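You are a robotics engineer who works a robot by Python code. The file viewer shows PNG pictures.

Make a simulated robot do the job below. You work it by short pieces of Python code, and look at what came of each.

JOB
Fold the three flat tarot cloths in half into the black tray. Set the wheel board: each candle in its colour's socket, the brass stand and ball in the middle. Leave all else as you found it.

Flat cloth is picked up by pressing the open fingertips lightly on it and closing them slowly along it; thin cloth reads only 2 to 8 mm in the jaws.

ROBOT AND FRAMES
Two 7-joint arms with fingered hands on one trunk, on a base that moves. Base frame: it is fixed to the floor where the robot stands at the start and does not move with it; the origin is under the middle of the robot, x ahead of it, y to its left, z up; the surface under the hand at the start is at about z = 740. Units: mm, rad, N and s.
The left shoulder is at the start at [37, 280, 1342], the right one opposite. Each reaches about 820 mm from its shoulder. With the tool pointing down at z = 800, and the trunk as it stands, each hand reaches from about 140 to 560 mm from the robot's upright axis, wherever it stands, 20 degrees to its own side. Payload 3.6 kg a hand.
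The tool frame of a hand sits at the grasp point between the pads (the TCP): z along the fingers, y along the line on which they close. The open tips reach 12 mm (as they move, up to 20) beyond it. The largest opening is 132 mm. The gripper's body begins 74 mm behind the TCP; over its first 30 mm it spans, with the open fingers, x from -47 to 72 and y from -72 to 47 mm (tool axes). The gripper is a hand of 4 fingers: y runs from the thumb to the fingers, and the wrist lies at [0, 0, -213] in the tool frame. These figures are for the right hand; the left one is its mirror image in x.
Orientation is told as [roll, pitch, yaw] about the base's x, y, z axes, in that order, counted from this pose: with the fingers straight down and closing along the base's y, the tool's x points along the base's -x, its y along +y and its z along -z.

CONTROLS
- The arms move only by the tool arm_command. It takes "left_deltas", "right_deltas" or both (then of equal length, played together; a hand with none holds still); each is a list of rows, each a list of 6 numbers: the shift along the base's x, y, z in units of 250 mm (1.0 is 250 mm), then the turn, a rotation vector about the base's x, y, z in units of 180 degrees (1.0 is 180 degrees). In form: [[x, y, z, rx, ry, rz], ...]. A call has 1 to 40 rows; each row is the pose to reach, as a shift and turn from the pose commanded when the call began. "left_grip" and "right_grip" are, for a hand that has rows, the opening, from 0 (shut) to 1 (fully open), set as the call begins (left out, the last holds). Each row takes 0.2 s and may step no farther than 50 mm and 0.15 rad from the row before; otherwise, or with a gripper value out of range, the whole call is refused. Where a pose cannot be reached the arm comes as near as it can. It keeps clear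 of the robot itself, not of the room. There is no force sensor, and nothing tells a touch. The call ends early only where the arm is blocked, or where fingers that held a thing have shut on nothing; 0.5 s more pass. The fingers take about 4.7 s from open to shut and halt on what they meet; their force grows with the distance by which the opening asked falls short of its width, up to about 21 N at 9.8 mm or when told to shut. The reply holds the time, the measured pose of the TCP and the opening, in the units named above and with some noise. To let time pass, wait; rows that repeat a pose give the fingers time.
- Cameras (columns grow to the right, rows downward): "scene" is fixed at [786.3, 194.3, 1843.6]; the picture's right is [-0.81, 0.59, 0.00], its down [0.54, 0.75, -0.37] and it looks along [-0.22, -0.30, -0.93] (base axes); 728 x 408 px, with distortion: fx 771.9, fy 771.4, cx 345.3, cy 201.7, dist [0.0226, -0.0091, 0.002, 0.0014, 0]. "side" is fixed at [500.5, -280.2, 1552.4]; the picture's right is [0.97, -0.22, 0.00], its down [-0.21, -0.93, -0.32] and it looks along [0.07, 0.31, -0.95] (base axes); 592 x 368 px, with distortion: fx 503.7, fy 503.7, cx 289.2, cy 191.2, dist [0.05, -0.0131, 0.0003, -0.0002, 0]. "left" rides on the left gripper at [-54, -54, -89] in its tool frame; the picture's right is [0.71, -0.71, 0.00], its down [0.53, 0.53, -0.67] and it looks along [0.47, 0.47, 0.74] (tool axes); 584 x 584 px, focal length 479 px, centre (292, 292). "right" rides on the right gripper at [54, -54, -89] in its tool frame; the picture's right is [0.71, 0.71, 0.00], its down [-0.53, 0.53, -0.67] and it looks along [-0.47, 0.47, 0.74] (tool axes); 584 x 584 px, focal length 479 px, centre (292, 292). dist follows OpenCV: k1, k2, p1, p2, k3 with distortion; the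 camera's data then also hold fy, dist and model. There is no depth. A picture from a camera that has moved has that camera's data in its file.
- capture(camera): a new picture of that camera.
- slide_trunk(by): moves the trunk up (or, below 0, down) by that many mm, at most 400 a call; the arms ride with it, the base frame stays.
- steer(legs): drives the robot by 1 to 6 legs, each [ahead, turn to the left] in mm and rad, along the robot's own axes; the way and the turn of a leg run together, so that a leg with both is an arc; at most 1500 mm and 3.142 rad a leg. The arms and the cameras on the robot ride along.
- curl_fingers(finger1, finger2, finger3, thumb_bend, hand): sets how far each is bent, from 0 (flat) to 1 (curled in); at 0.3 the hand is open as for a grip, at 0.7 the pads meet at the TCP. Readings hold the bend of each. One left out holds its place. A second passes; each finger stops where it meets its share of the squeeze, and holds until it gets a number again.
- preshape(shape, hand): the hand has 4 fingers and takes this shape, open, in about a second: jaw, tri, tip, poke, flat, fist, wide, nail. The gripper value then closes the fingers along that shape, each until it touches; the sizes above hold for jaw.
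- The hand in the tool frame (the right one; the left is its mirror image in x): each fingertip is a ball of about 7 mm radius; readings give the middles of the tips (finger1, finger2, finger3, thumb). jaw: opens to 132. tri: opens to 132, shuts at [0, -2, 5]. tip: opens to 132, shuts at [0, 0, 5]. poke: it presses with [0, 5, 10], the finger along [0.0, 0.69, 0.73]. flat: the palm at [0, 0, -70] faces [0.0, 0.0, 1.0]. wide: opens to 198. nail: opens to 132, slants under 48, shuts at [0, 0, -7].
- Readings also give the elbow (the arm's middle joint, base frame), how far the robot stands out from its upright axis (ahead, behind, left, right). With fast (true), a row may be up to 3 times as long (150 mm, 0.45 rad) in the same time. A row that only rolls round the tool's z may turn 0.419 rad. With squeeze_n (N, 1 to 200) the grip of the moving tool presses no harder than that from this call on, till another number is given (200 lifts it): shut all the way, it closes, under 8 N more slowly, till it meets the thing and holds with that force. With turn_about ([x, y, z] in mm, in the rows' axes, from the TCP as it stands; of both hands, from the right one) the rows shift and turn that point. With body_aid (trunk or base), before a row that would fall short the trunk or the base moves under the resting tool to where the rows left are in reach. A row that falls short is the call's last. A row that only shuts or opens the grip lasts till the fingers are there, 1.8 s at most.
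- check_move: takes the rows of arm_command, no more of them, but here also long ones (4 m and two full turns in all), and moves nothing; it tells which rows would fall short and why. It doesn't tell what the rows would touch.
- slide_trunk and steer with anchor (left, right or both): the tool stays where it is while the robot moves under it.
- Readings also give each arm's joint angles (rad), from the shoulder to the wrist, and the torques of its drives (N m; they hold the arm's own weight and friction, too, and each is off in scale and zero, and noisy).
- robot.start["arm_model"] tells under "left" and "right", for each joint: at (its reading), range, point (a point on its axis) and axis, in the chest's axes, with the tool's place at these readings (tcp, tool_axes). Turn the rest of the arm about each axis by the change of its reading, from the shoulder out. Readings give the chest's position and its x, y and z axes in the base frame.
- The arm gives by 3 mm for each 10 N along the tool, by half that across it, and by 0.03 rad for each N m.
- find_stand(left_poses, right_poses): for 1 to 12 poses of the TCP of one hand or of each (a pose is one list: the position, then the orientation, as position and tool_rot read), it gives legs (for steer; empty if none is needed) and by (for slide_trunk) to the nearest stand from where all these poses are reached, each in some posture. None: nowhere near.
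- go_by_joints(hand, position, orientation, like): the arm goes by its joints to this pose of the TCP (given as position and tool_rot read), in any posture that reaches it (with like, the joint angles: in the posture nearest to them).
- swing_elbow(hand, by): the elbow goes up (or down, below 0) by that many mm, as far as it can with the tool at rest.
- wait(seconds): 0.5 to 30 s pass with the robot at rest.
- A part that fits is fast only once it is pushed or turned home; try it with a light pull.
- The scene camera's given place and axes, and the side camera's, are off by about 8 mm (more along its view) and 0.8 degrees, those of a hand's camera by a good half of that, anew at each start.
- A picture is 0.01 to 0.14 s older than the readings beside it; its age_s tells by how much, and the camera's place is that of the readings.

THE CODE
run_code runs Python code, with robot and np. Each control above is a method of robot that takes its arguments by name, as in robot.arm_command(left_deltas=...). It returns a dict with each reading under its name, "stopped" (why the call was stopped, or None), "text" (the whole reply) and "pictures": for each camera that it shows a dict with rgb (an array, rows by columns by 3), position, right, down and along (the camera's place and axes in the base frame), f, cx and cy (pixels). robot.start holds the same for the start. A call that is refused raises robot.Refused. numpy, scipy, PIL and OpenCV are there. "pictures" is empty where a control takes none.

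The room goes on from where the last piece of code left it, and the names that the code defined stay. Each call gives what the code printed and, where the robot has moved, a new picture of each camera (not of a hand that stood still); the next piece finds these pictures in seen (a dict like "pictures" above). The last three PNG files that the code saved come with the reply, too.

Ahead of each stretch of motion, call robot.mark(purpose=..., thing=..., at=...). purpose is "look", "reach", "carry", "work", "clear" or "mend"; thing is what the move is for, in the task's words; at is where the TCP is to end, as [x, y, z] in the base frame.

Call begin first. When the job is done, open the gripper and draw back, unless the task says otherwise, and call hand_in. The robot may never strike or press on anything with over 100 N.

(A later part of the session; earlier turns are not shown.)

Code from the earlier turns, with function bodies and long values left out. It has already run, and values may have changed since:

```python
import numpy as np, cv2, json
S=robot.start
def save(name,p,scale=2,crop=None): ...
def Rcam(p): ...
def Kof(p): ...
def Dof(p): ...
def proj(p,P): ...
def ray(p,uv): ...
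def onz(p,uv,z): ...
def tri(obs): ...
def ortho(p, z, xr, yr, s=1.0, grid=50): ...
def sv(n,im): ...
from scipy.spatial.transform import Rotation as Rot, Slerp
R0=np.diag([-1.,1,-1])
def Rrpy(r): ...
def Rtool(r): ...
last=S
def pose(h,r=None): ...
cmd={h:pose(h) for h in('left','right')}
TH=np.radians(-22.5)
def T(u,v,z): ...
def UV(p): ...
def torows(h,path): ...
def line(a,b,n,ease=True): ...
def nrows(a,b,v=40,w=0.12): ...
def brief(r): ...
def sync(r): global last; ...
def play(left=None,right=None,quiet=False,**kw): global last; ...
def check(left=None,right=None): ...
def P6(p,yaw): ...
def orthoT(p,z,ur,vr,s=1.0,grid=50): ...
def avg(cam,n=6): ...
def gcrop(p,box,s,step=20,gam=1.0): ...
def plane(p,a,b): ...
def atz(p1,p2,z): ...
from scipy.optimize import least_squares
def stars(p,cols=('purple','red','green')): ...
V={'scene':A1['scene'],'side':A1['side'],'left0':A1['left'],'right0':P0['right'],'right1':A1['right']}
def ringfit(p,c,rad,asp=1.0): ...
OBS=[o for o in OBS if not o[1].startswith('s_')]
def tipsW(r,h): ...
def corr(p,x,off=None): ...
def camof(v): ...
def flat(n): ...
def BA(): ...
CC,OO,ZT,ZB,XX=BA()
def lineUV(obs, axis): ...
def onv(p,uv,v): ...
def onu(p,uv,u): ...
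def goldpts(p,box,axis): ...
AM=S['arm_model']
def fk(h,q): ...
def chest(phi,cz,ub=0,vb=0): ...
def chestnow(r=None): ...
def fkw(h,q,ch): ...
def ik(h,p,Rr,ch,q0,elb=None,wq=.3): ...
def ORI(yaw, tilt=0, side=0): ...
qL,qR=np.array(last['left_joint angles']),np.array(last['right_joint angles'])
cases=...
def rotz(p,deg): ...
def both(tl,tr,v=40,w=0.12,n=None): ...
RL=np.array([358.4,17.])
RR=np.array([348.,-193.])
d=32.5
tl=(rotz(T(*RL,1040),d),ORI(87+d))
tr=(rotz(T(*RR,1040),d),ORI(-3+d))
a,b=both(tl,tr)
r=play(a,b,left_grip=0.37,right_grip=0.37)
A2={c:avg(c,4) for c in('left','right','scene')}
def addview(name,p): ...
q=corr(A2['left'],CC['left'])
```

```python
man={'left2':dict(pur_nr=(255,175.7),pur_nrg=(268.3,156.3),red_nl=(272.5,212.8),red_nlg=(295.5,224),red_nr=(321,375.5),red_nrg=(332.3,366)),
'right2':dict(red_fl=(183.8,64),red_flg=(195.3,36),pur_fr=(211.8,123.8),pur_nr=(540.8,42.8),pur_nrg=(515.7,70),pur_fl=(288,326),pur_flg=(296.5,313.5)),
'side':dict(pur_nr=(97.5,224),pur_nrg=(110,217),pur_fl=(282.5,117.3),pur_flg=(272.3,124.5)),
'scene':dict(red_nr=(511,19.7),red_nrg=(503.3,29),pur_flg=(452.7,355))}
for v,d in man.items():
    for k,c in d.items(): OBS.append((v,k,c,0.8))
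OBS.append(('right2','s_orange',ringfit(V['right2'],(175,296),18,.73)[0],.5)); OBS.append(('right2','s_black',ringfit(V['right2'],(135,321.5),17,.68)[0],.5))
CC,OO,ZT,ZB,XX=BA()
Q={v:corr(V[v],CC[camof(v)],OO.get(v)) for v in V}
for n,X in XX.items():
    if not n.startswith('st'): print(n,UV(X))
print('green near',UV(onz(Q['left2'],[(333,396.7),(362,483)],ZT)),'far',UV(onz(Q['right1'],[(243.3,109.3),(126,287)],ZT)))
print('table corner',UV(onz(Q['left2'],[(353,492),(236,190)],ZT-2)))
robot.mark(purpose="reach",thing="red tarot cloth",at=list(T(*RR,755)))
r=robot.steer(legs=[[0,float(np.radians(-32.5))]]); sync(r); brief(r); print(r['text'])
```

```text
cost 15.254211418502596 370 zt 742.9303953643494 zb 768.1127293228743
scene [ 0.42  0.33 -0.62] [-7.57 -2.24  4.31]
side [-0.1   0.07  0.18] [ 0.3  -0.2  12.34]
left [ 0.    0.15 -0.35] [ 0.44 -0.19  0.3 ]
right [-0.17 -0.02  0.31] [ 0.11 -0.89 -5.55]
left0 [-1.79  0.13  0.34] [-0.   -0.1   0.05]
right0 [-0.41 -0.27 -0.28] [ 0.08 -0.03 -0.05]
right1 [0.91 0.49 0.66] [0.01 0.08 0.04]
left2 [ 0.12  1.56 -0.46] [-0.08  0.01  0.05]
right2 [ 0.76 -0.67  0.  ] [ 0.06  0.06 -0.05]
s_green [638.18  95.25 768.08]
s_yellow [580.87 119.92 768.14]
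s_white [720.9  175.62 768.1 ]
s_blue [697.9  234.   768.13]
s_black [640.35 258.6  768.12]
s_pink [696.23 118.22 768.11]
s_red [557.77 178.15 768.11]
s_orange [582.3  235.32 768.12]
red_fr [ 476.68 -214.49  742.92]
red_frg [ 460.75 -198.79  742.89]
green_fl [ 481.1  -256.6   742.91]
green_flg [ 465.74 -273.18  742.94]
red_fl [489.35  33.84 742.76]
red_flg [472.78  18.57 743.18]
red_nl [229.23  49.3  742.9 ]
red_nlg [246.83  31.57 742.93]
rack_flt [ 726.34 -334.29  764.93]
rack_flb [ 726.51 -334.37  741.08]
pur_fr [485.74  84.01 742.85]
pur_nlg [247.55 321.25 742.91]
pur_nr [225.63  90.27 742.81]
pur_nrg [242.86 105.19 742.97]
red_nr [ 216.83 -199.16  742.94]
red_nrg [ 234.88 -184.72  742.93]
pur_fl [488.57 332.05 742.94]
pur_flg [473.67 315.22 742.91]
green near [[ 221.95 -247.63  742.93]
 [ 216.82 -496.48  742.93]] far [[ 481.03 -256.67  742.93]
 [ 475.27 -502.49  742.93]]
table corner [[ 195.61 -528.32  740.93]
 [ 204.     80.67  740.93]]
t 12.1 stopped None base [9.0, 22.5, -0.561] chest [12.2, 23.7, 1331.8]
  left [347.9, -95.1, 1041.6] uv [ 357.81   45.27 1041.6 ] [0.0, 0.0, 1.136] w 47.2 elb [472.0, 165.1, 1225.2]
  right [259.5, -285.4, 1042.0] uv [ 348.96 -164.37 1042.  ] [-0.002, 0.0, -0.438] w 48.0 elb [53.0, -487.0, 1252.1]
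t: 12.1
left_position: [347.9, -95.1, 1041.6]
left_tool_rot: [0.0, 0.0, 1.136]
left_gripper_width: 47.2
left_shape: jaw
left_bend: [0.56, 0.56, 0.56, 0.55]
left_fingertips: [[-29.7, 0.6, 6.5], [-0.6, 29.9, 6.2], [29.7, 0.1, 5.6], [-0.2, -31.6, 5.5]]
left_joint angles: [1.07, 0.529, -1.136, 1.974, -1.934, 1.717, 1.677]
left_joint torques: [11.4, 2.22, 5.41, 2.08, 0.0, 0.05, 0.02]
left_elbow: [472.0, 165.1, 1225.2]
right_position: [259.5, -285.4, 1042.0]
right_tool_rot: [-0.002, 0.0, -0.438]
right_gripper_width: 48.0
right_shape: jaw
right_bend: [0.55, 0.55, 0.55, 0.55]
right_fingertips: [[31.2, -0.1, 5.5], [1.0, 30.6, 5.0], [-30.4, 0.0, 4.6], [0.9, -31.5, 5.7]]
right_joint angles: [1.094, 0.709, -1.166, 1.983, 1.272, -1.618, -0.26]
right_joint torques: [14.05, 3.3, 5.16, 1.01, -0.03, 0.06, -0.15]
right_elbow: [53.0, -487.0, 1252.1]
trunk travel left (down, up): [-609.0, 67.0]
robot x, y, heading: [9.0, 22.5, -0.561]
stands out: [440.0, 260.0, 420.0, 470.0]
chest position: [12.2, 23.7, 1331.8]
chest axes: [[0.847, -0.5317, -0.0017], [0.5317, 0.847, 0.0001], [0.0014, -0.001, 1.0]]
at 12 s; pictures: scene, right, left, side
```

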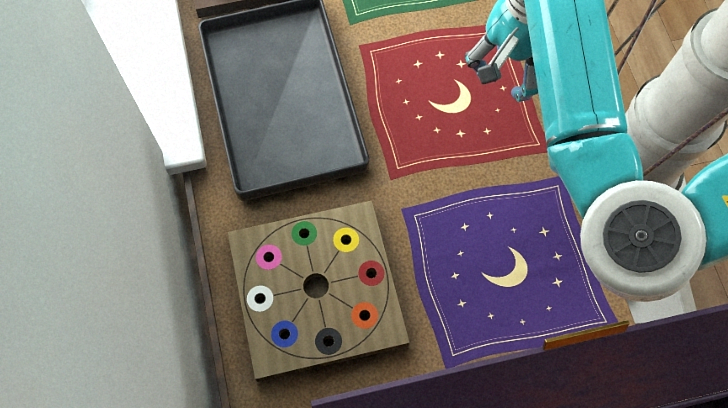

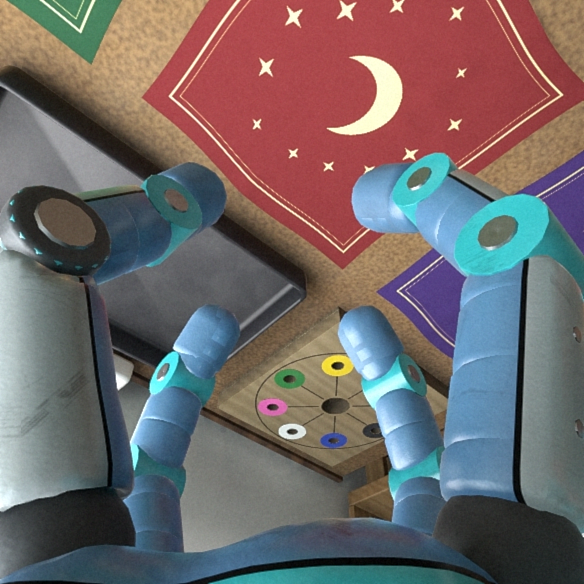

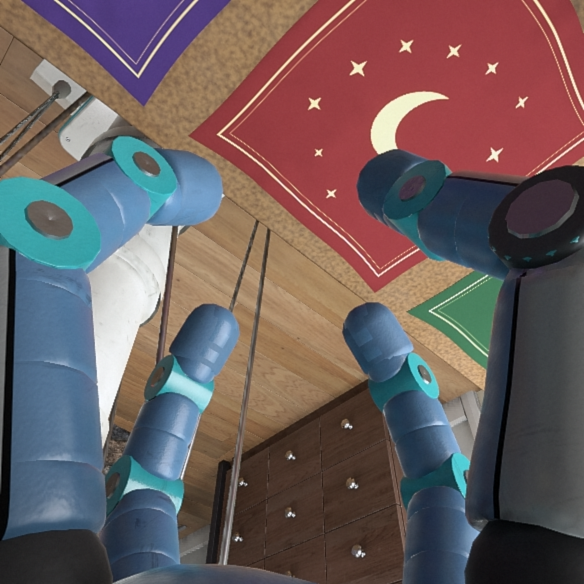

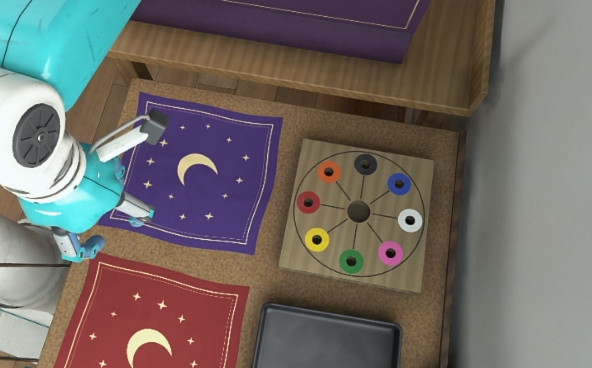

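```python
A3={c:avg(c,4) for c in('left','right')}; r3=last
addview('left3',A3['left']); addview('right3',A3['right'])
# obstacle points: lid, case, bench
uu=np.arange(150,690,10.); ss=np.linspace(0,1,28)
LID=np.array([T(u,445-66*s,867+260*s) for u in uu for s in ss]+[T(u,375,1148) for u in np.arange(360,470,10)]+[T(u,445,z) for u in uu for z in np.arange(790,867,10)])
def segd(P,a,b):
    d=b-a; t=np.clip((P-a)@d/(d@d),0,1); return np.linalg.norm(P-a-t[:,None]*d,axis=1).min()
def lidclear(pts,tcp):
    return min(segd(LID,pts[1],pts[3])-50,segd(LID,pts[3],pts[5])-45,np.linalg.norm(LID-pts[3],axis=1).min()-62,segd(LID,pts[5],tcp)-55)
def swivel(h,p,Rr,ch,q0,angs):
    q,e,pts=ik(h,p,Rr,ch,q0); sh,w=pts[1],pts[5]; ax=(w-sh)/np.linalg.norm(w-sh); c=sh+ax*((pts[3]-sh)@ax); rad=np.linalg.norm(pts[3]-c)
    out=np.cross([0,0,1],ax)*(1 if h=='left' else -1); out/=np.linalg.norm(out); dn=np.cross(ax,out); dn*=-np.sign(dn[2])
    res=[]
    for a in angs:
        t=np.radians(a); q,e,pts=ik(h,p,Rr,ch,q,elb=c+rad*(np.cos(t)*out+np.sin(t)*dn),wq=.02); res.append((a,q,e,pts))
    return res
ch0=chestnow(); qL,qR=np.array(last['left_joint angles']),np.array(last['right_joint angles'])
print('now',lidclear(fkw('left',qL,ch0)[2],pose('left')[0]))
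def chz(cz): return (np.r_[ch0[0][:2],cz],ch0[1])
for nm,p,o,ch in(('now',pose('left')[0],ORI(87),ch0),('red',T(358,17,753),ORI(87),chz(1130)),('redup',T(358,17,925),ORI(87),chz(1130)),('pur',T(359,312,753),ORI(90),chz(1130)),('purup',T(359,312,880),ORI(90),chz(1130)),('far',T(700,-42,890),ORI(90,45),chz(1130)),('near',T(560,-42,765),ORI(90,10),chz(1130))):
    print(nm)
    for a,q,e,pts in swivel('left',p,o,ch,qL,(0,20,35,50,65,80)): print('  ',a,q,round(e,1),UV(pts[3]).round(),round(lidclear(pts,p)))
```

```text
left3 7 stars of 13
right3 6 stars of 10
now 25.67893306005152
now
   0 [ 1.07  0.53 -1.14  1.97 -1.94  1.71  1.66] 0.0 [ 372.  333. 1224.] 25
   20 [ 1.05  0.52 -1.11  1.97 -1.95  1.74  1.65] 0.0 [ 369.  332. 1217.] 19
   35 [ 0.88  0.41 -0.93  1.96 -2.11  1.94  1.55] 0.0 [ 341.  320. 1165.] -2
   50 [ 0.88  0.41 -0.93  1.96 -2.11  1.94  1.55] 0.0 [ 341.  320. 1165.] -2
   65 [ 0.84  0.38 -0.88  1.96 -2.15  1.99  1.52] 0.0 [ 333.  315. 1153.] 4
   80 [ 0.84  0.38 -0.88  1.96 -2.15  1.99  1.52] 0.0 [ 333.  315. 1153.] 4
red
   0 [ 1.21  0.45 -1.53  1.76 -1.93  1.33  1.71] 0.0 [ 383.  294. 1046.] 34
   20 [ 0.99  0.41 -1.28  1.76 -2.1   1.56  1.6 ] 0.0 [356. 306. 984.] 33
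   35 [ 0.99  0.41 -1.28  1.76 -2.1   1.56  1.6 ] 0.0 [356. 306. 984.] 33
   50 [ 0.65  0.22 -0.9   1.74 -2.46  1.89  1.32] 0.0 [283. 288. 897.] 44
   65 [ 0.65  0.22 -0.9   1.74 -2.46  1.89  1.32] 0.0 [283. 288. 897.] 44
   80 [ 0.54  0.11 -0.76  1.74 -2.65  1.99  1.16] 0.0 [248. 268. 873.] 51
redup
   0 [ 1.23  0.46 -1.01  1.93 -1.77  1.84  1.73] 0.0 [ 389.  296. 1066.] 34
   20 [ 1.23  0.46 -1.01  1.93 -1.77  1.84  1.73] 0.0 [ 389.  296. 1066.] 34
   35 [ 1.12  0.38 -0.89  1.93 -1.86  1.99  1.69] 0.0 [ 377.  285. 1029.] 36
   50 [ 1.12  0.38 -0.89  1.93 -1.86  1.99  1.69] 0.0 [ 377.  285. 1029.] 36
   65 [ 1.12  0.38 -0.89  1.93 -1.86  1.99  1.69] 0.0 [ 377.  285. 1029.] 36
   80 [ 1.12  0.38 -0.89  1.93 -1.86  1.99  1.69] 0.0 [ 377.  285. 1029.] 36
pur
   0 [ 0.53  1.28 -1.02  2.19 -2.05  1.31  1.2 ] 0.0 [ 235.  558. 1054.] -44
   20 [ 0.19  1.03 -0.54  2.17 -2.18  1.63  1.  ] 0.0 [184. 543. 966.] -41
   35 [ 0.08  0.82 -0.33  2.16 -2.32  1.82  0.85] 0.0 [155. 510. 914.] -44
   50 [ 0.02  0.6  -0.16  2.16 -2.49  1.98  0.66] 0.0 [132. 465. 872.] -44
   65 [ 0.02  0.59 -0.16  2.16 -2.49  1.99  0.65] 0.0 [132. 464. 871.] -43
   80 [ 0.02  0.59 -0.16  2.16 -2.49  1.99  0.65] 0.0 [132. 464. 871.] -43
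purup
   0 [ 0.51  1.35 -0.57  2.35 -1.74  1.62  1.2 ] 0.0 [ 228.  570. 1082.] -44
   20 [ 0.5   1.34 -0.55  2.35 -1.74  1.64  1.2 ] 0.0 [ 227.  569. 1079.] -45
   35 [ 0.31  1.03 -0.23  2.34 -1.88  1.99  1.11] 0.0 [215. 538. 985.] -42
   50 [ 0.31  1.03 -0.23  2.34 -1.88  1.99  1.11] 0.0 [215. 538. 985.] -42
   65 [ 0.31  1.03 -0.23  2.34 -1.88  1.99  1.11] 0.0 [215. 538. 985.] -42
   80 [ 0.31  1.03 -0.23  2.34 -1.88  1.99  1.11] 0.0 [215. 538. 985.] -42
far
   0 [ 1.4   0.14 -1.27  0.72 -2.47  1.08  1.25] 0.0 [ 373.  183. 1084.] 53
   20 [ 1.4   0.14 -1.27  0.72 -2.47  1.08  1.25] 0.0 [ 373.  183. 1084.] 53
   35 [ 1.4   0.14 -1.27  0.72 -2.47  1.08  1.25] 0.0 [ 373.  183. 1084.] 53
   50 [ 1.4   0.14 -1.27  0.72 -2.47  1.08  1.25] 0.0 [ 373.  183. 1084.] 53
   65 [ 1.4   0.14 -1.27  0.72 -2.47  1.08  1.25] 0.0 [ 373.  183. 1084.] 53
   80 [ 1.4   0.14 -1.27  0.72 -2.47  1.08  1.25] 0.0 [ 373.  183. 1084.] 53
near
   0 [ 1.37  0.13 -1.53  0.78 -1.75  1.17  1.14] 0.0 [ 369.  185. 1067.] 53
   20 [ 1.37  0.13 -1.53  0.78 -1.75  1.17  1.14] 0.0 [ 369.  185. 1067.] 53
   35 [ 1.37  0.13 -1.53  0.78 -1.75  1.17  1.14] 0.0 [ 369.  185. 1067.] 53
   50 [ 1.37  0.13 -1.53  0.78 -1.75  1.17  1.14] 0.0 [ 369.  185. 1067.] 53
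   65 [ 1.37  0.13 -1.53  0.78 -1.75  1.17  1.14] 0.0 [ 369.  185. 1067.] 53
   80 [ 1.02 -0.11 -0.44  0.77 -2.84  1.52  0.82] 0.0 [318. 162. 981.] 54
at 12 s; pictures: none, as the robot has not moved
```

```python
PIV=np.array([46.,-7,0])
def chturn(phi,cz):
    Rz=Rot.from_euler('z',np.radians(phi)+TH).as_matrix(); return (PIV+Rz@(np.array([1.5,0.2,0])-PIV)+[0,0,cz],Rz)
def elbowpts(sh,w,ang,h='left'):
    D=np.linalg.norm(w-sh); L1,L2=313.,290.
    if D>600: return None,D
    ax=(w-sh)/D; a=(L1*L1-L2*L2+D*D)/(2*D); rad=np.sqrt(L1*L1-a*a)
    out=np.cross([0,0,1],ax)*(1 if h=='left' else -1); out/=np.linalg.norm(out); dn=np.cross(ax,out); dn*=-np.sign(dn[2]); t=np.radians(ang)
    e=sh+ax*a+rad*(np.cos(t)*out+np.sin(t)*dn); return np.array([sh,sh,sh,e,e,w,w]),D
for phi in(10,22,32,42,52):
  for cz in(1130,1230,1330):
    ch=chturn(phi,cz); shl=ch[0]+ch[1]@[36,280,10]; shr=ch[0]+ch[1]@[36,-280,10]; s=''
    for z in(753,890):
      for ang in(15,45,70):
        p=T(359,310,z); pts,D=elbowpts(shl,p+[0,0,213],ang)
        if pts is None: s+=' --'; continue
        fa=(pts[5]-pts[3]); s+=' %4d(%3d)'%(lidclear(pts,p),np.degrees(np.arccos(-fa[2]/np.linalg.norm(fa))))
      s+=' D%d |'%D
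    print(phi,cz,s,'Dr',round(np.linalg.norm(T(356,102,966)-shr)))
```

```text
10 1130   -42( 84)  -43(102)   27(111) D411 |  -42( 98)  -43(120)   -8(134) D374 | Dr 484
10 1230   -41( 72)  -39( 86)   26( 93) D462 |  -42( 88)  -44(107)   -4(118) D396 | Dr 528
10 1330   -40( 58)  -33( 68)   18( 73) D527 |  -43( 76)  -42( 92)   -4(100) D441 | Dr 587
22 1130   -40( 83)  -19( 98)   45(107) D464 |  -41( 97)  -42(116)    4(128) D432 | Dr 444
22 1230   -42( 70)  -14( 83)   38( 89) D510 |  -43( 87)  -43(104)   14(113) D452 | Dr 492
22 1330   -40( 56)   -6( 64)   28( 67) D570 |  -36( 75)  -42( 89)    7( 96) D491 | Dr 554
32 1130   -43( 81)    5( 95)   51(102) D507 |  -42( 95)  -30(112)   17(122) D478 | Dr 409
32 1230   -29( 69)   11( 79)   51( 84) D550 |  -42( 85)  -28(100)   17(108) D496 | Dr 460
32 1330  -- -- -- D606 |  -22( 73)  -23( 85)   17( 91) D532 | Dr 526
42 1130    -4( 79)   33( 90)   51( 95) D548 |  -42( 94)   -1(107)   17(115) D521 | Dr 371
42 1230    20( 66)   45( 71)   51( 74) D588 |  -40( 83)    0( 95)   17(101) D538 | Dr 428
42 1330  -- -- -- D640 |    5( 71)   12( 79)   17( 83) D571 | Dr 498
52 1130    47( 76)   51( 82)   51( 85) D586 |    0( 92)   17(101)   17(107) D561 | Dr 333
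52 1230  -- -- -- D623 |   10( 81)   17( 88)   17( 92) D576 | Dr 395
52 1330  -- -- -- D673 | -- -- -- D608 | Dr 470
at 12 s; pictures: none, as the robot has not moved
```

```python
CC,OO,ZT,ZB,XX=BA()
Q={v:corr(V[v],CC[camof(v)],OO.get(v)) for v in V}
def lc(r=None):
    r=r or last; a,R,pts=fkw('left',r['left_joint angles'],chestnow(r)); sh,w,e=pts[1],pts[5],pts[3]
    ax=(w-sh)/np.linalg.norm(w-sh); out=np.cross([0,0,1],ax); out/=np.linalg.norm(out); dn=np.cross(ax,out); dn*=-np.sign(dn[2])
    print('  lid clear',round(lidclear(pts,a)),'elbow uv',UV(e).round(),'swivel',round(np.degrees(np.arctan2((e-sh)@dn,(e-sh)@out))),'q',r['left_joint angles'])
RL=np.array([358.3,14.]); RR=np.array([348.2,-190.])
a,b=both((T(*RL,768),ORI(87)),(T(*RR,768),ORI(-3)))
print(len(a),check(a,b))
robot.mark(purpose="reach",thing="red tarot cloth",at=list(T(*RR,753)))
r=play(a,b); lc()
print(r['left_joint torques'],r['right_joint torques'])
```

```text
cost 16.874044220155124 408 zt 742.6230746772821 zb 767.8648628939648
scene [ 0.41  0.32 -0.62] [-7.8  -2.15  3.33]
side [-0.09  0.07  0.18] [ 0.25 -0.23 11.58]
left [-0.03  0.24 -0.33] [-0.1  -0.89 -0.23]
right [-0.16 -0.01  0.33] [-0.04 -0.94 -5.76]
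left0 [-3.27  0.11  0.45] [-0.   -0.12  0.03]
right0 [-0.6  -0.42 -0.38] [ 0.09 -0.04 -0.04]
right1 [0.9  0.29 0.72] [0.03 0.08 0.04]
left2 [ 0.13  0.51 -0.23] [-0.03  0.01  0.01]
right2 [ 0.43 -0.69  0.02] [ 0.06  0.04 -0.04]
left3 [ 0.78  1.71 -0.44] [-0.07  0.04  0.06]
right3 [ 0.29 -0.17  0.01] [ 0.01  0.02 -0.01]
7 every row is in reach
left fingertips at the last pose, as now bent (base frame): [[349.0, -97.0, 762.0], [309.0, -111.0, 762.0], [324.0, -151.0, 762.0], [365.0, -138.0, 763.0]]
right fingertips at the last pose, as now bent (base frame): [[221.0, -296.0, 763.0], [262.0, -281.0, 763.0], [277.0, -322.0, 763.0], [236.0, -337.0, 763.0]]
t 14.9 stopped None base [8.9, 22.5, -0.561] chest [12.5, 23.6, 1331.8]
  left [336.2, -124.7, 768.2] uv [358.33  13.45 768.2 ] [0.002, -0.005, 1.122] w 47.2 elb [375.0, 130.0, 1114.1]
  right [248.8, -308.7, 767.6] uv [ 348.   -189.99  767.6 ] [-0.002, 0.006, -0.441] w 48.0 elb [25.9, -420.9, 1128.1]
  lid clear 54 elbow uv [ 297.  264. 1114.] swivel 21 q [0.78, 0.185, -1.436, 1.166, -2.288, 1.171, 1.365]
[11.28, 0.26, 3.85, 3.7, -0.07, 0.09, 0.14] [12.16, 2.46, 3.39, 2.0, -0.04, 0.0, -0.08]
at 15 s; pictures: scene, right, left, side
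```

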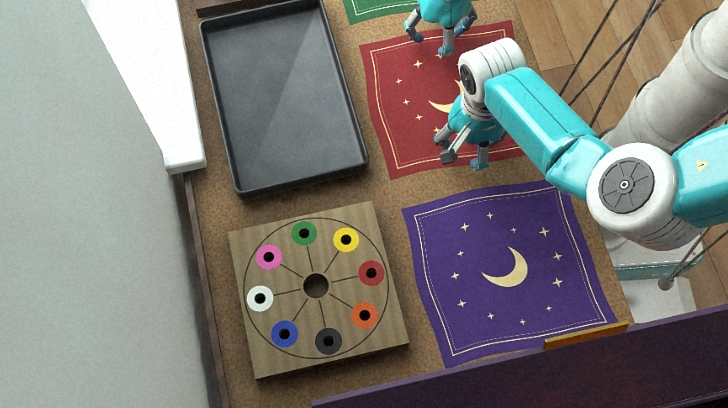

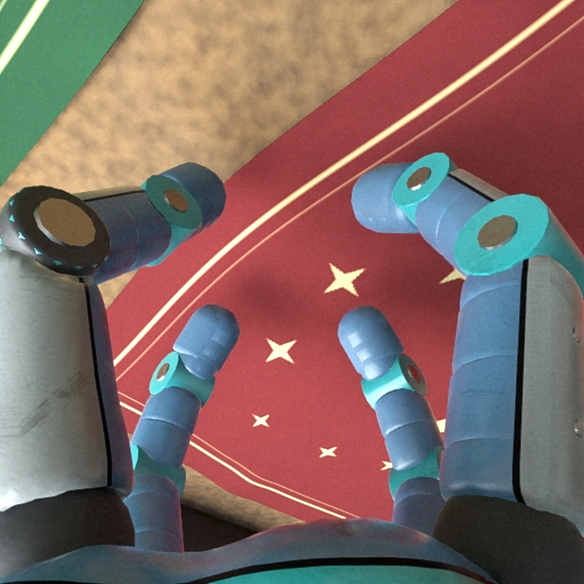

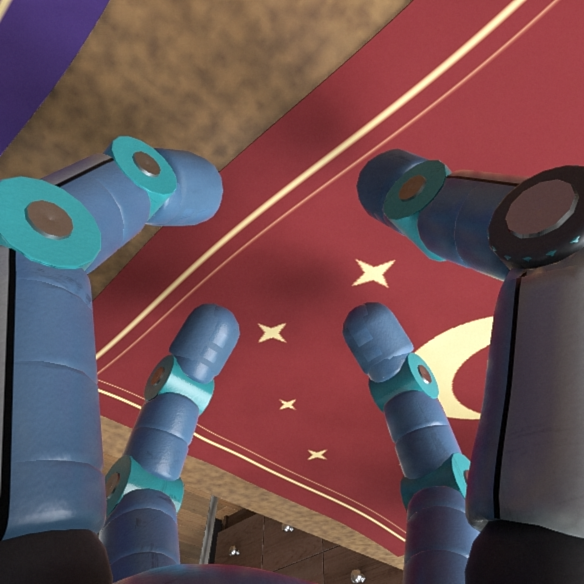

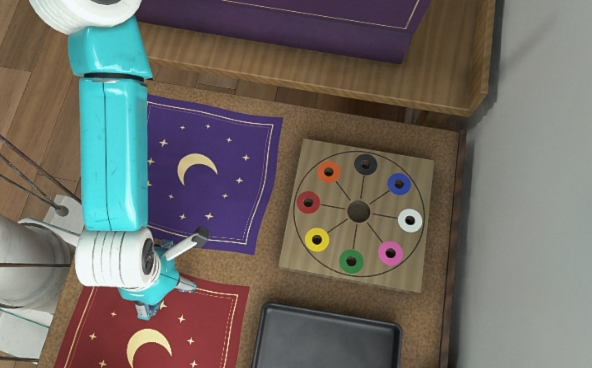

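```python
A4={c:avg(c,3) for c in('left','right')}; r4=last
def zforce(h,r,r0):
    # rough vertical force from the change of joint torques
    q=np.array(r[h+'_joint angles']); ch=chestnow(r); p0,R0_,_=fkw(h,q,ch); J=[]
    for i in range(7):
        d=q.copy(); d[i]+=1e-4; p,R,_=fkw(h,d,ch); J.append((p-p0)/1e-4/1000)
    dt=np.array(r[h+'_joint torques'])-np.array(r0[h+'_joint torques'])
    return -np.linalg.lstsq(np.array(J),dt,rcond=None)[0]
a,b=both((T(*RL,753),ORI(87)),(T(*RR,753),ORI(-3)),n=4)
r=play(a,b)
for h in('left','right'): print(h,r[h+'_joint torques'],zforce(h,r,r4),r[h+'_fingertips'],r[h+'_bend'])
```

```text
t 16.1 stopped None base [8.9, 22.4, -0.561] chest [11.9, 23.9, 1331.9]
  left [336.3, -124.7, 754.1] uv [358.42  13.49 754.1 ] [0.0, -0.004, 1.122] w 47.6 elb [366.8, 125.8, 1109.1]
  right [249.3, -308.7, 755.1] uv [ 348.46 -189.8   755.1 ] [-0.002, 0.001, -0.443] w 48.4 elb [27.0, -413.0, 1123.0]
left [9.43, -0.52, 2.93, 2.84, 0.09, 0.07, 0.0] [0.93 1.68 6.84] [[-29.7, 0.6, 6.5], [-0.6, 29.9, 6.2], [30.1, 0.0, 4.8], [-0.2, -31.6, 5.5]] [0.56, 0.56, 0.56, 0.55]
right [10.31, 2.5, 2.4, 1.89, -0.02, 0.21, -0.07] [ 0.72 -0.56  3.74] [[31.2, -0.1, 5.5], [1.0, 30.6, 5.0], [-30.4, 0.0, 4.6], [0.9, -31.5, 5.7]] [0.55, 0.56, 0.55, 0.55]
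at 16 s; pictures: scene, right, left, side
```

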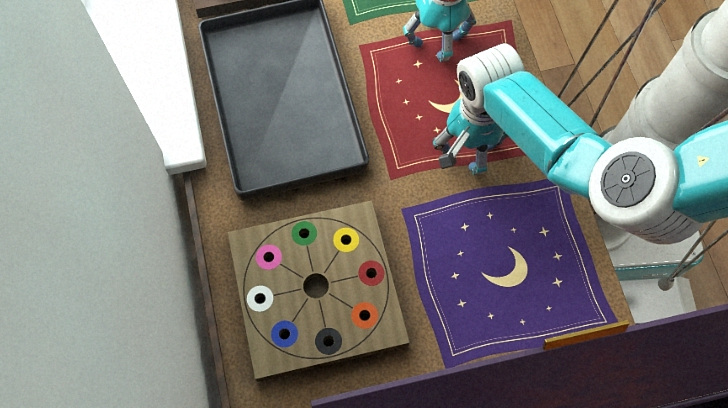

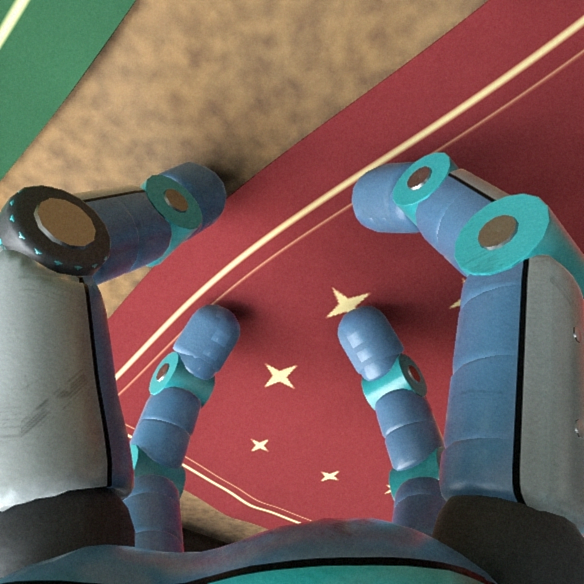

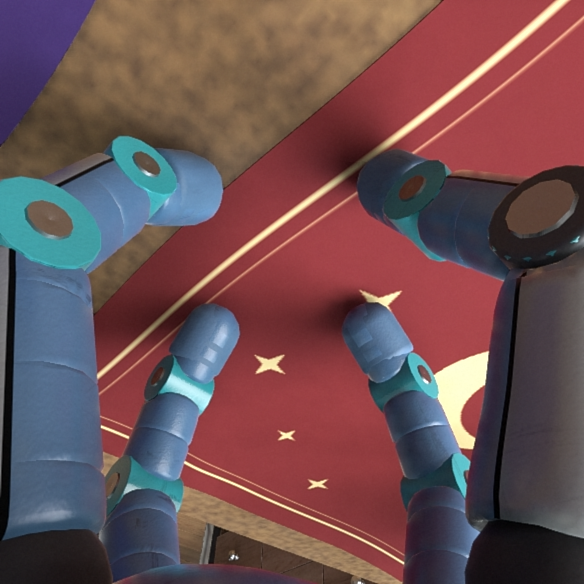

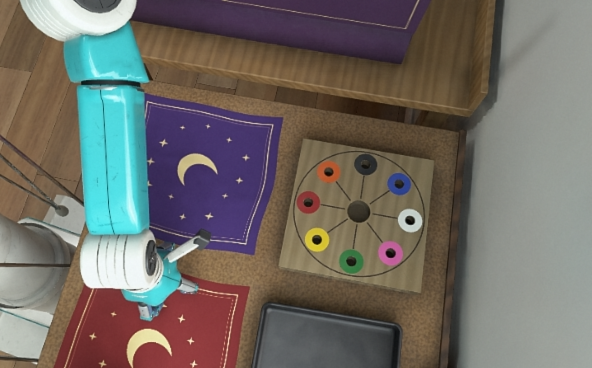

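```python
robot.mark(purpose="work",thing="red tarot cloth",at=list(T(*RR,752)))
a,b=both((T(*RL,751.5),ORI(87)),(T(*RR,752),ORI(-3)),n=2)
a+= [a[-1]]*8; b+=[b[-1]]*8
r=play(a,b,left_grip=0.0,right_grip=0.0)
for h in('left','right'): print(h,zforce(h,r,r4),r[h+'_fingertips'],r[h+'_bend'])
```

```text
!! left off by 5.9 stopped in row 1 (right hand): the held thing left the tool; the commanded pose is now the measured one
!! right off by 5.4 stopped in row 1 (right hand): the held thing left the tool; the commanded pose is now the measured one
t 19.3 stopped stopped in row 1 (right hand): the held thing left the tool; the commanded pose is now the measured one base [9.0, 22.5, -0.561] chest [11.5, 24.5, 1331.8]
  left [335.5, -124.9, 757.3] uv [357.76  13.   757.3 ] [0.004, -0.007, 1.122] w 0.0 elb [368.0, 125.0, 1110.0]
  right [249.2, -307.9, 757.3] uv [ 348.06 -189.1   757.3 ] [-0.002, 0.003, -0.443] w 0.0 elb [27.1, -414.0, 1123.1]
left [0.69 3.77 8.22] [[-8.9, -0.1, 7.9], [0.2, 4.6, 9.1], [19.1, 0.4, 4.0], [0.3, -3.9, 6.5]] [0.67, 0.68, 0.63, 0.7]
right [-1.38 -0.06  8.35] [[10.3, -0.6, 7.1], [-0.4, 8.6, 5.8], [-8.6, 0.0, 7.7], [0.0, -1.8, 6.5]] [0.67, 0.68, 0.68, 0.7]
at 19 s; pictures: scene, right, left, side
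```

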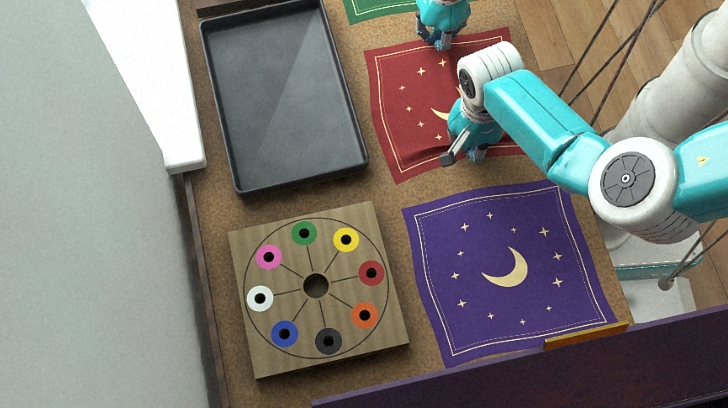

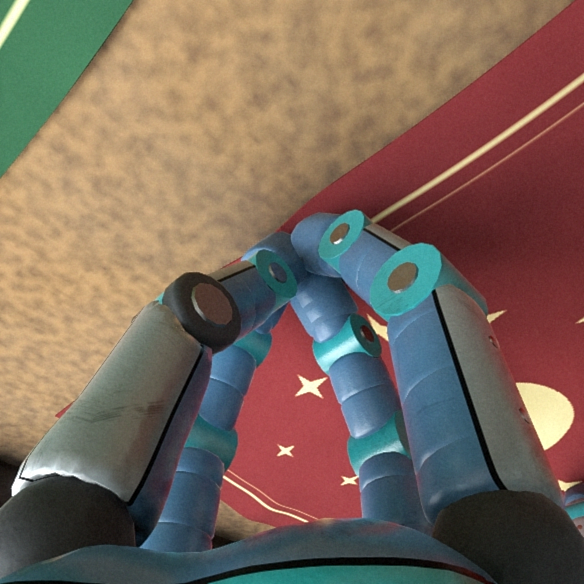

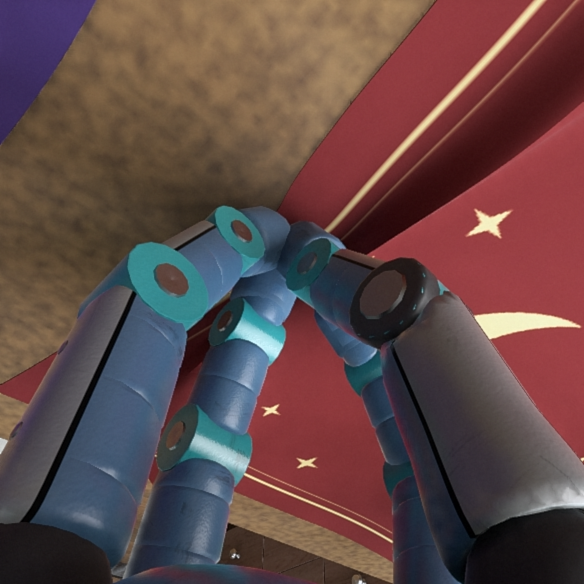

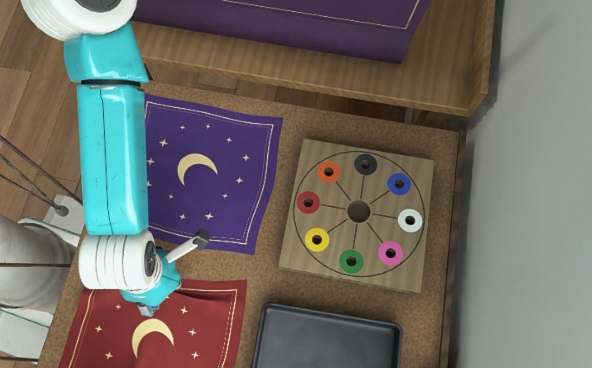

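```python
sync(last); print(last['text'][:400])
A5={c:avg(c,4) for c in('left','right','scene','side')}
def cq(p,c): return corr(p,CC[c])
sv('a',np.vstack([orthoT(cq(A5['scene'],'scene'),ZT,(190,520),(-260,100),2.5,50)]))
sv('b',gcrop(A5['left'],(0,0,584,584),2,0,gam=.65))
sv('c',gcrop(A5['side'],(40,230,270,368),6,0,gam=.7))
```

```text
t: 19.3
left_position: [335.5, -124.9, 757.3]
left_tool_rot: [0.004, -0.007, 1.122]
left_gripper_width: 0.0
left_shape: jaw
left_bend: [0.67, 0.68, 0.63, 0.7]
left_fingertips: [[-8.9, -0.1, 7.9], [0.2, 4.6, 9.1], [19.1, 0.4, 4.0], [0.3, -3.9, 6.5]]
left_joint angles: [0.77, 0.157, -1.442, 1.101, -2.285, 1.143, 1.339]
left_joint torques: [9.87, -1.31, 3.34, 2.49, 0.15, -0.05, 0.06]
left_elbow: [368
at 23 s; pictures: a.png, b.png, c.png
```

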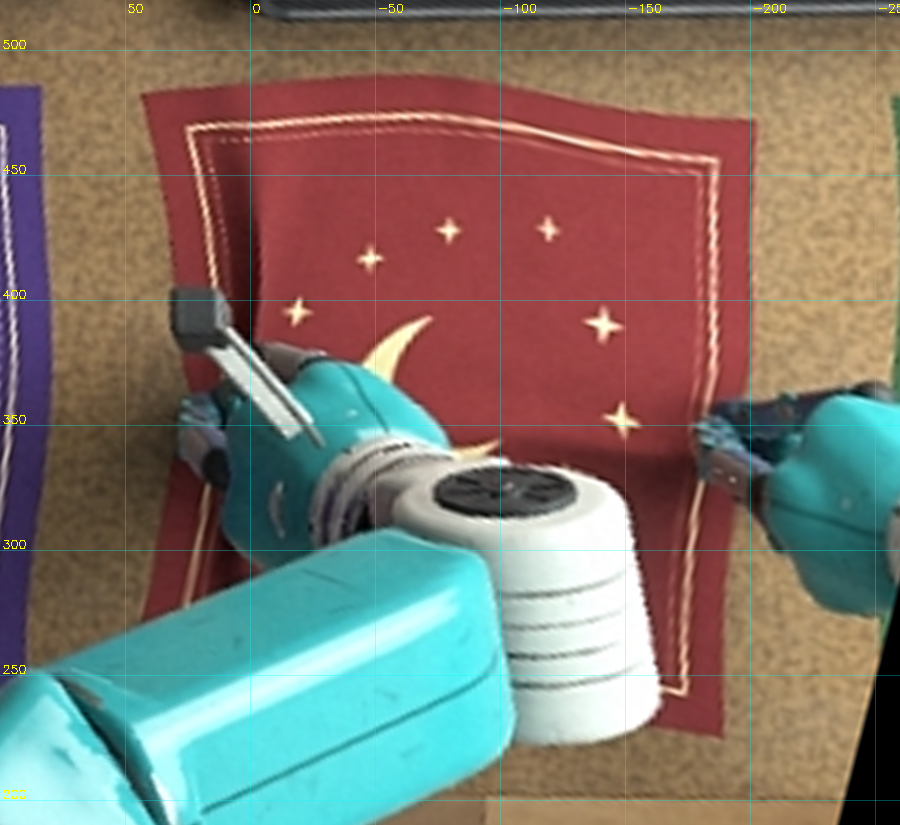

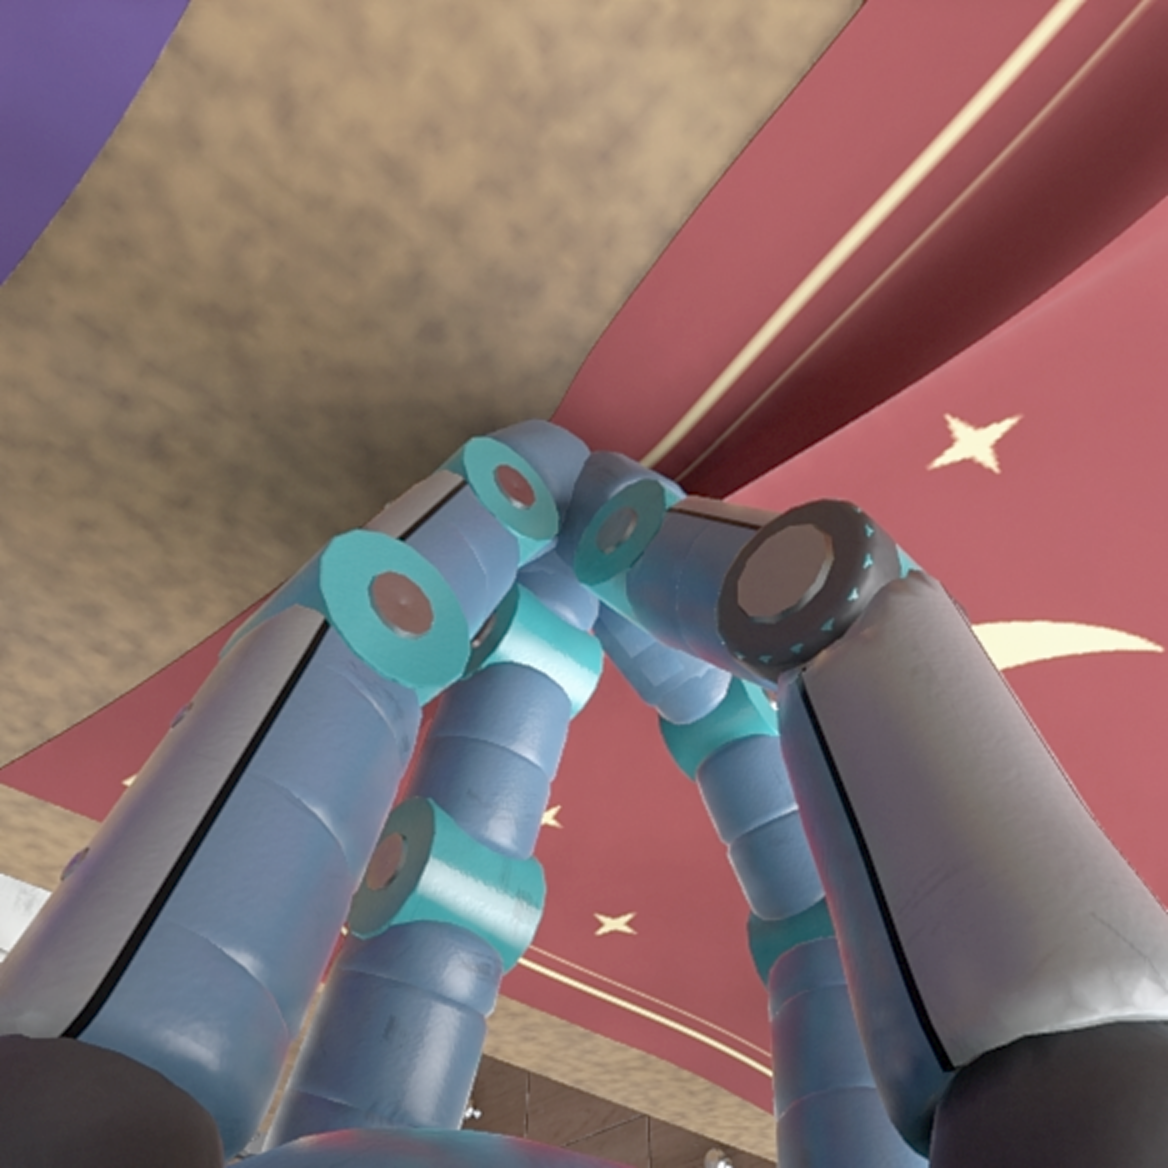

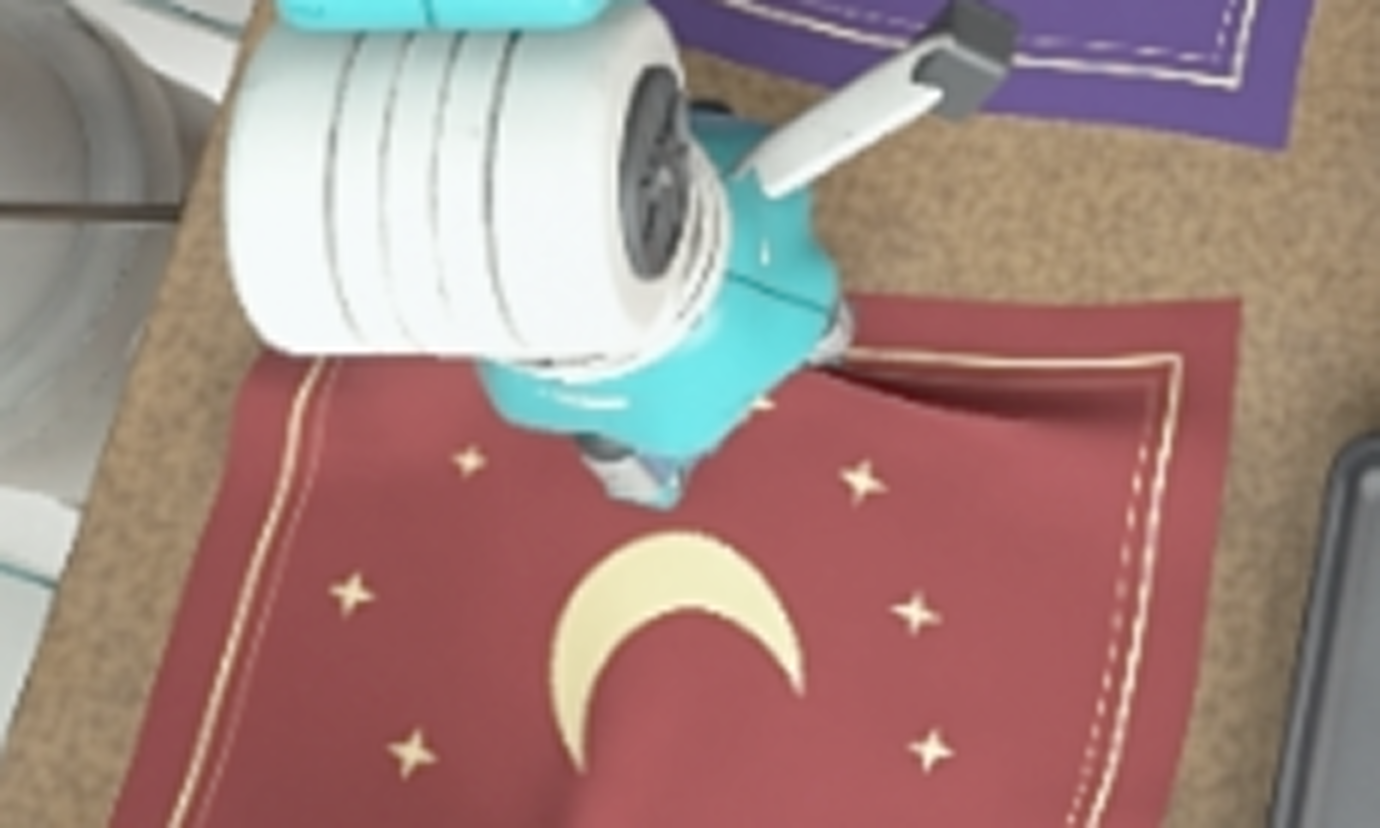

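```python
robot.mark(purpose="mend",thing="red tarot cloth",at=list(T(348,-200,790)))
l0=(T(*RL,755),ORI(87)); 
a=line(cmd['left'],l0,2)+[l0]*7+line(l0,(T(358.5,26,790),ORI(87)),6)
r0=(T(348,-192,775),ORI(-3))
b=line(cmd['right'],r0,2)+line(r0,(T(348,-200,790),ORI(-93)),13)
r=play(a,b,left_grip=0.4,right_grip=0.4)
r=robot.preshape(shape='tip',hand='right'); last=r
print(r['right_fingertips'],r['right_bend'],r['right_gripper_width'],r['stopped'])
```

```text
t 26.0 stopped None base [8.9, 22.5, -0.561] chest [12.4, 24.0, 1331.7]
  left [341.0, -113.4, 788.6] uv [358.44  25.73 788.6 ] [-0.002, 0.002, 1.122] w 53.0 elb [392.0, 147.0, 1120.8]
  right [244.8, -318.3, 786.5] uv [ 347.97 -200.39  786.5 ] [0.0, 0.004, -2.012] w 51.1 elb [-19.0, -401.2, 1091.1]
[[87.5, -0.4, -2.5], [-0.2, 70.8, 5.7], [-89.0, 0.1, -4.0], [0.0, -72.3, 6.7]] [0.14, 0.31, 0.13, 0.31] 130.7 None
at 27 s; pictures: scene, right, left, side
```

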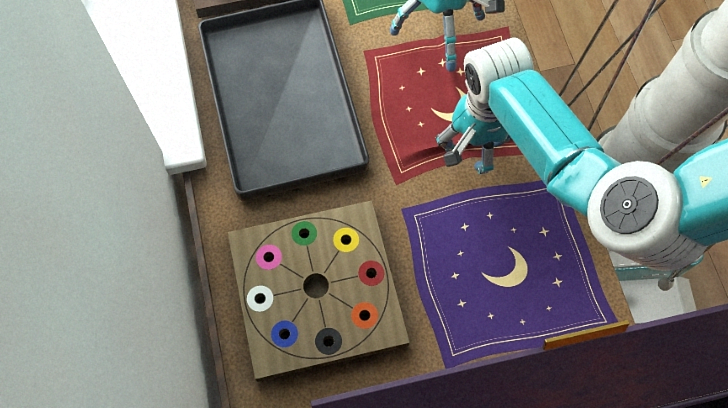

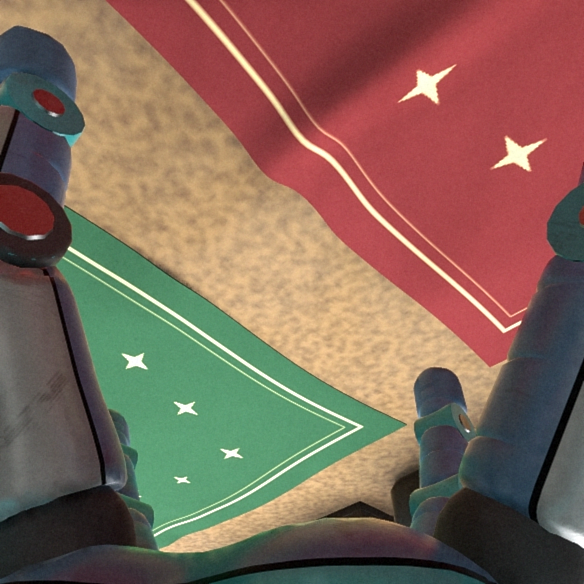

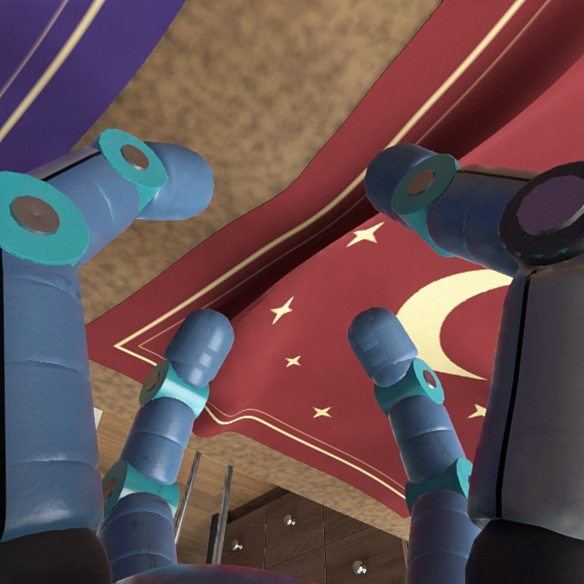

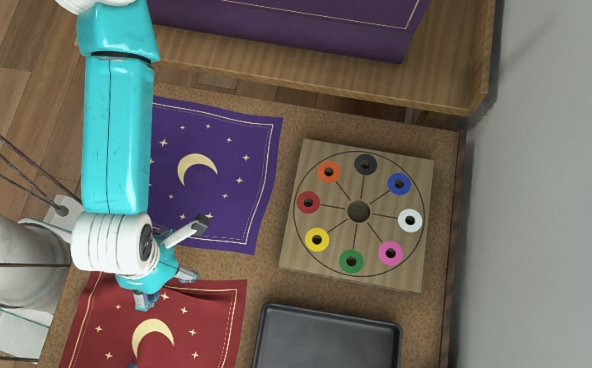

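```python
A6={c:avg(c,3) for c in('left','right','scene','side')}
sv('a',np.hstack([orthoT(cq(A6['left'],'left'),ZT,(200,500),(-120,80),2.5,20),orthoT(cq(A6['right'],'right'),ZT,(200,500),(-320,-120),2.5,20)]))
r=robot.preshape(shape='tip',hand='left'); last=r
print(r['right_fingertips'],r['right_bend'],r['left_fingertips'],r['stopped'])
```

```text
[[95.9, -0.1, -9.5], [-0.1, 73.1, 5.1], [-96.5, 0.3, -8.7], [-0.2, -72.6, 5.1]] [0.05, 0.3, 0.05, 0.3] [[-89.3, 0.5, -4.8], [-0.3, 72.0, 5.4], [93.8, 0.3, -6.7], [-0.2, -70.8, 5.9]] None
at 28 s; pictures: scene, left, side, a.png
```

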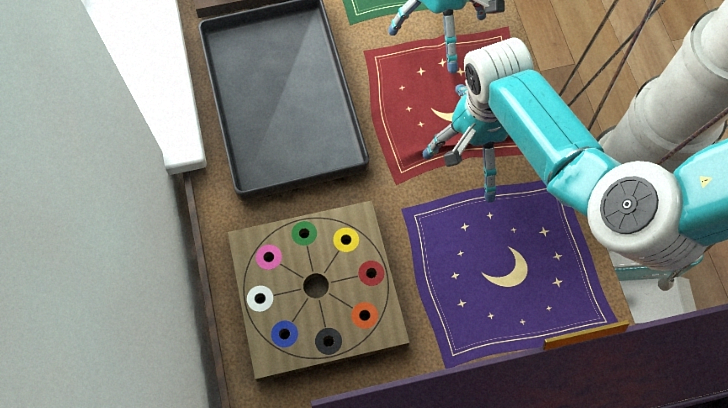

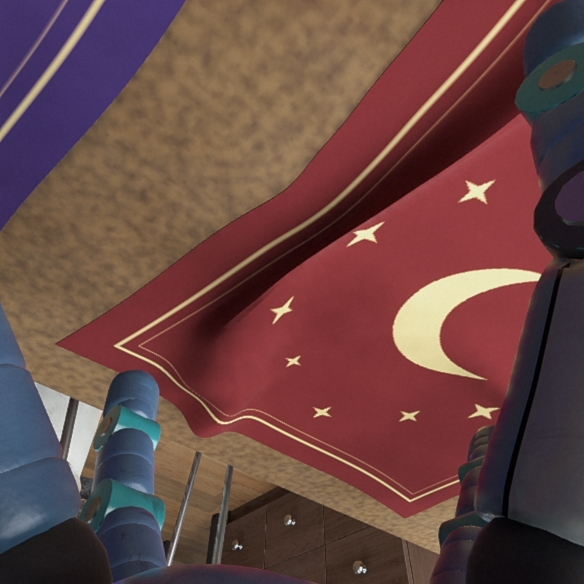

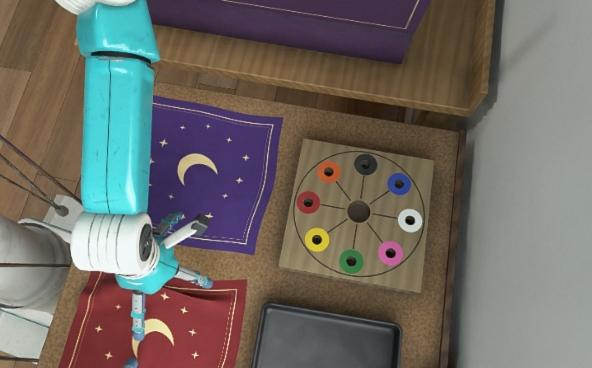

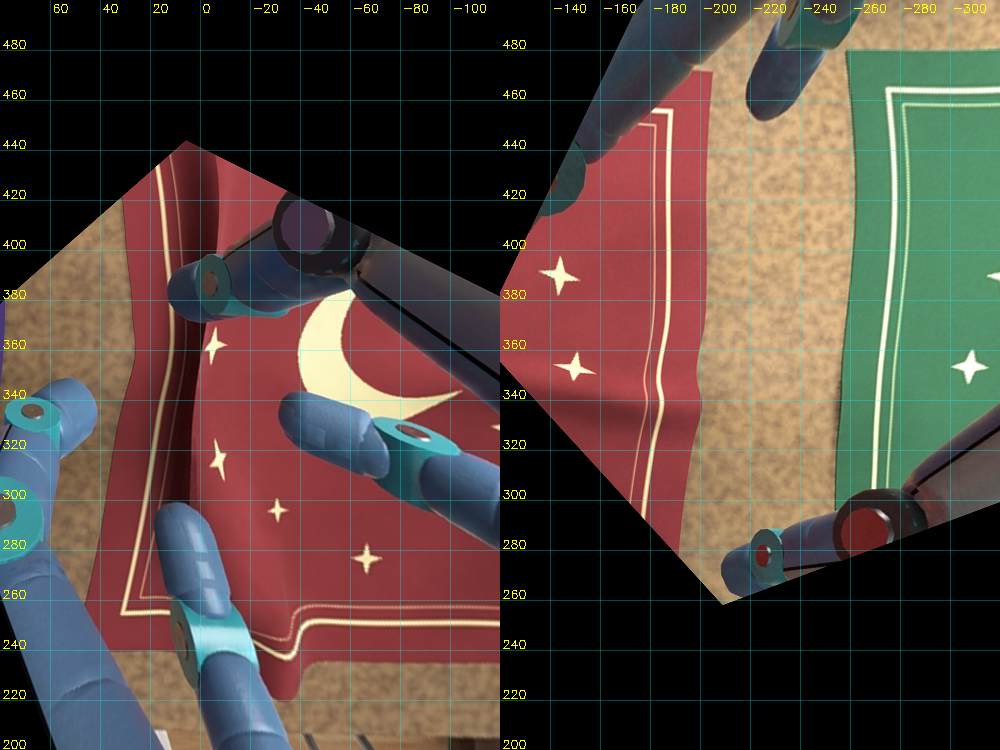

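```python
sync(last)
robot.mark(purpose="mend",thing="red tarot cloth",at=list(T(350,-207,754)))
l1=(T(361,18,775),ORI(90)); r1p=(T(351,-186,775),ORI(-89))
a,b=both(l1,r1p,n=5); a+=[l1]*7; b+=[r1p]*7
l2=(T(361,18,752.5),ORI(90)); r2p=(T(351,-186,753.5),ORI(-89))
a+=line(l1,l2,4)+[l2]; b+=line(r1p,r2p,4)+[r2p]
l3=(T(361,21,752.5),ORI(88)); r3p=(T(350,-206,753.5),ORI(-92))
a+=line(l2,l3,6); b+=line(r2p,r3p,6)
r=play(a,b,left_grip=0.43,right_grip=0.43)
for h in('left','right'): print(h,r[h+'_fingertips'],r[h+'_joint torques'])
```

```text
t 32.9 stopped None base [8.9, 22.5, -0.561] chest [12.1, 24.3, 1331.7]
  left [341.1, -119.5, 754.0] uv [360.87  20.13 754.  ] [-0.003, 0.003, 1.148] w 55.0 elb [371.0, 132.9, 1108.8]
  right [245.3, -321.4, 755.0] uv [ 349.62 -203.06  755.  ] [0.005, 0.004, -1.997] w 56.9 elb [-14.1, -387.9, 1084.0]
left [[-95.6, -0.1, -9.8], [0.6, 35.5, 3.6], [92.7, -0.5, -5.8], [-0.8, -34.9, 5.8]] [9.38, 0.72, 2.36, 2.33, 0.16, 0.31, 0.06]
right [[94.7, 0.6, -8.0], [-0.1, 35.3, 4.7], [-89.7, -0.7, -3.5], [0.2, -35.1, 4.3]] [9.49, 3.96, 2.11, 1.39, -0.55, -0.41, -0.08]
at 33 s; pictures: scene, right, left, side
```

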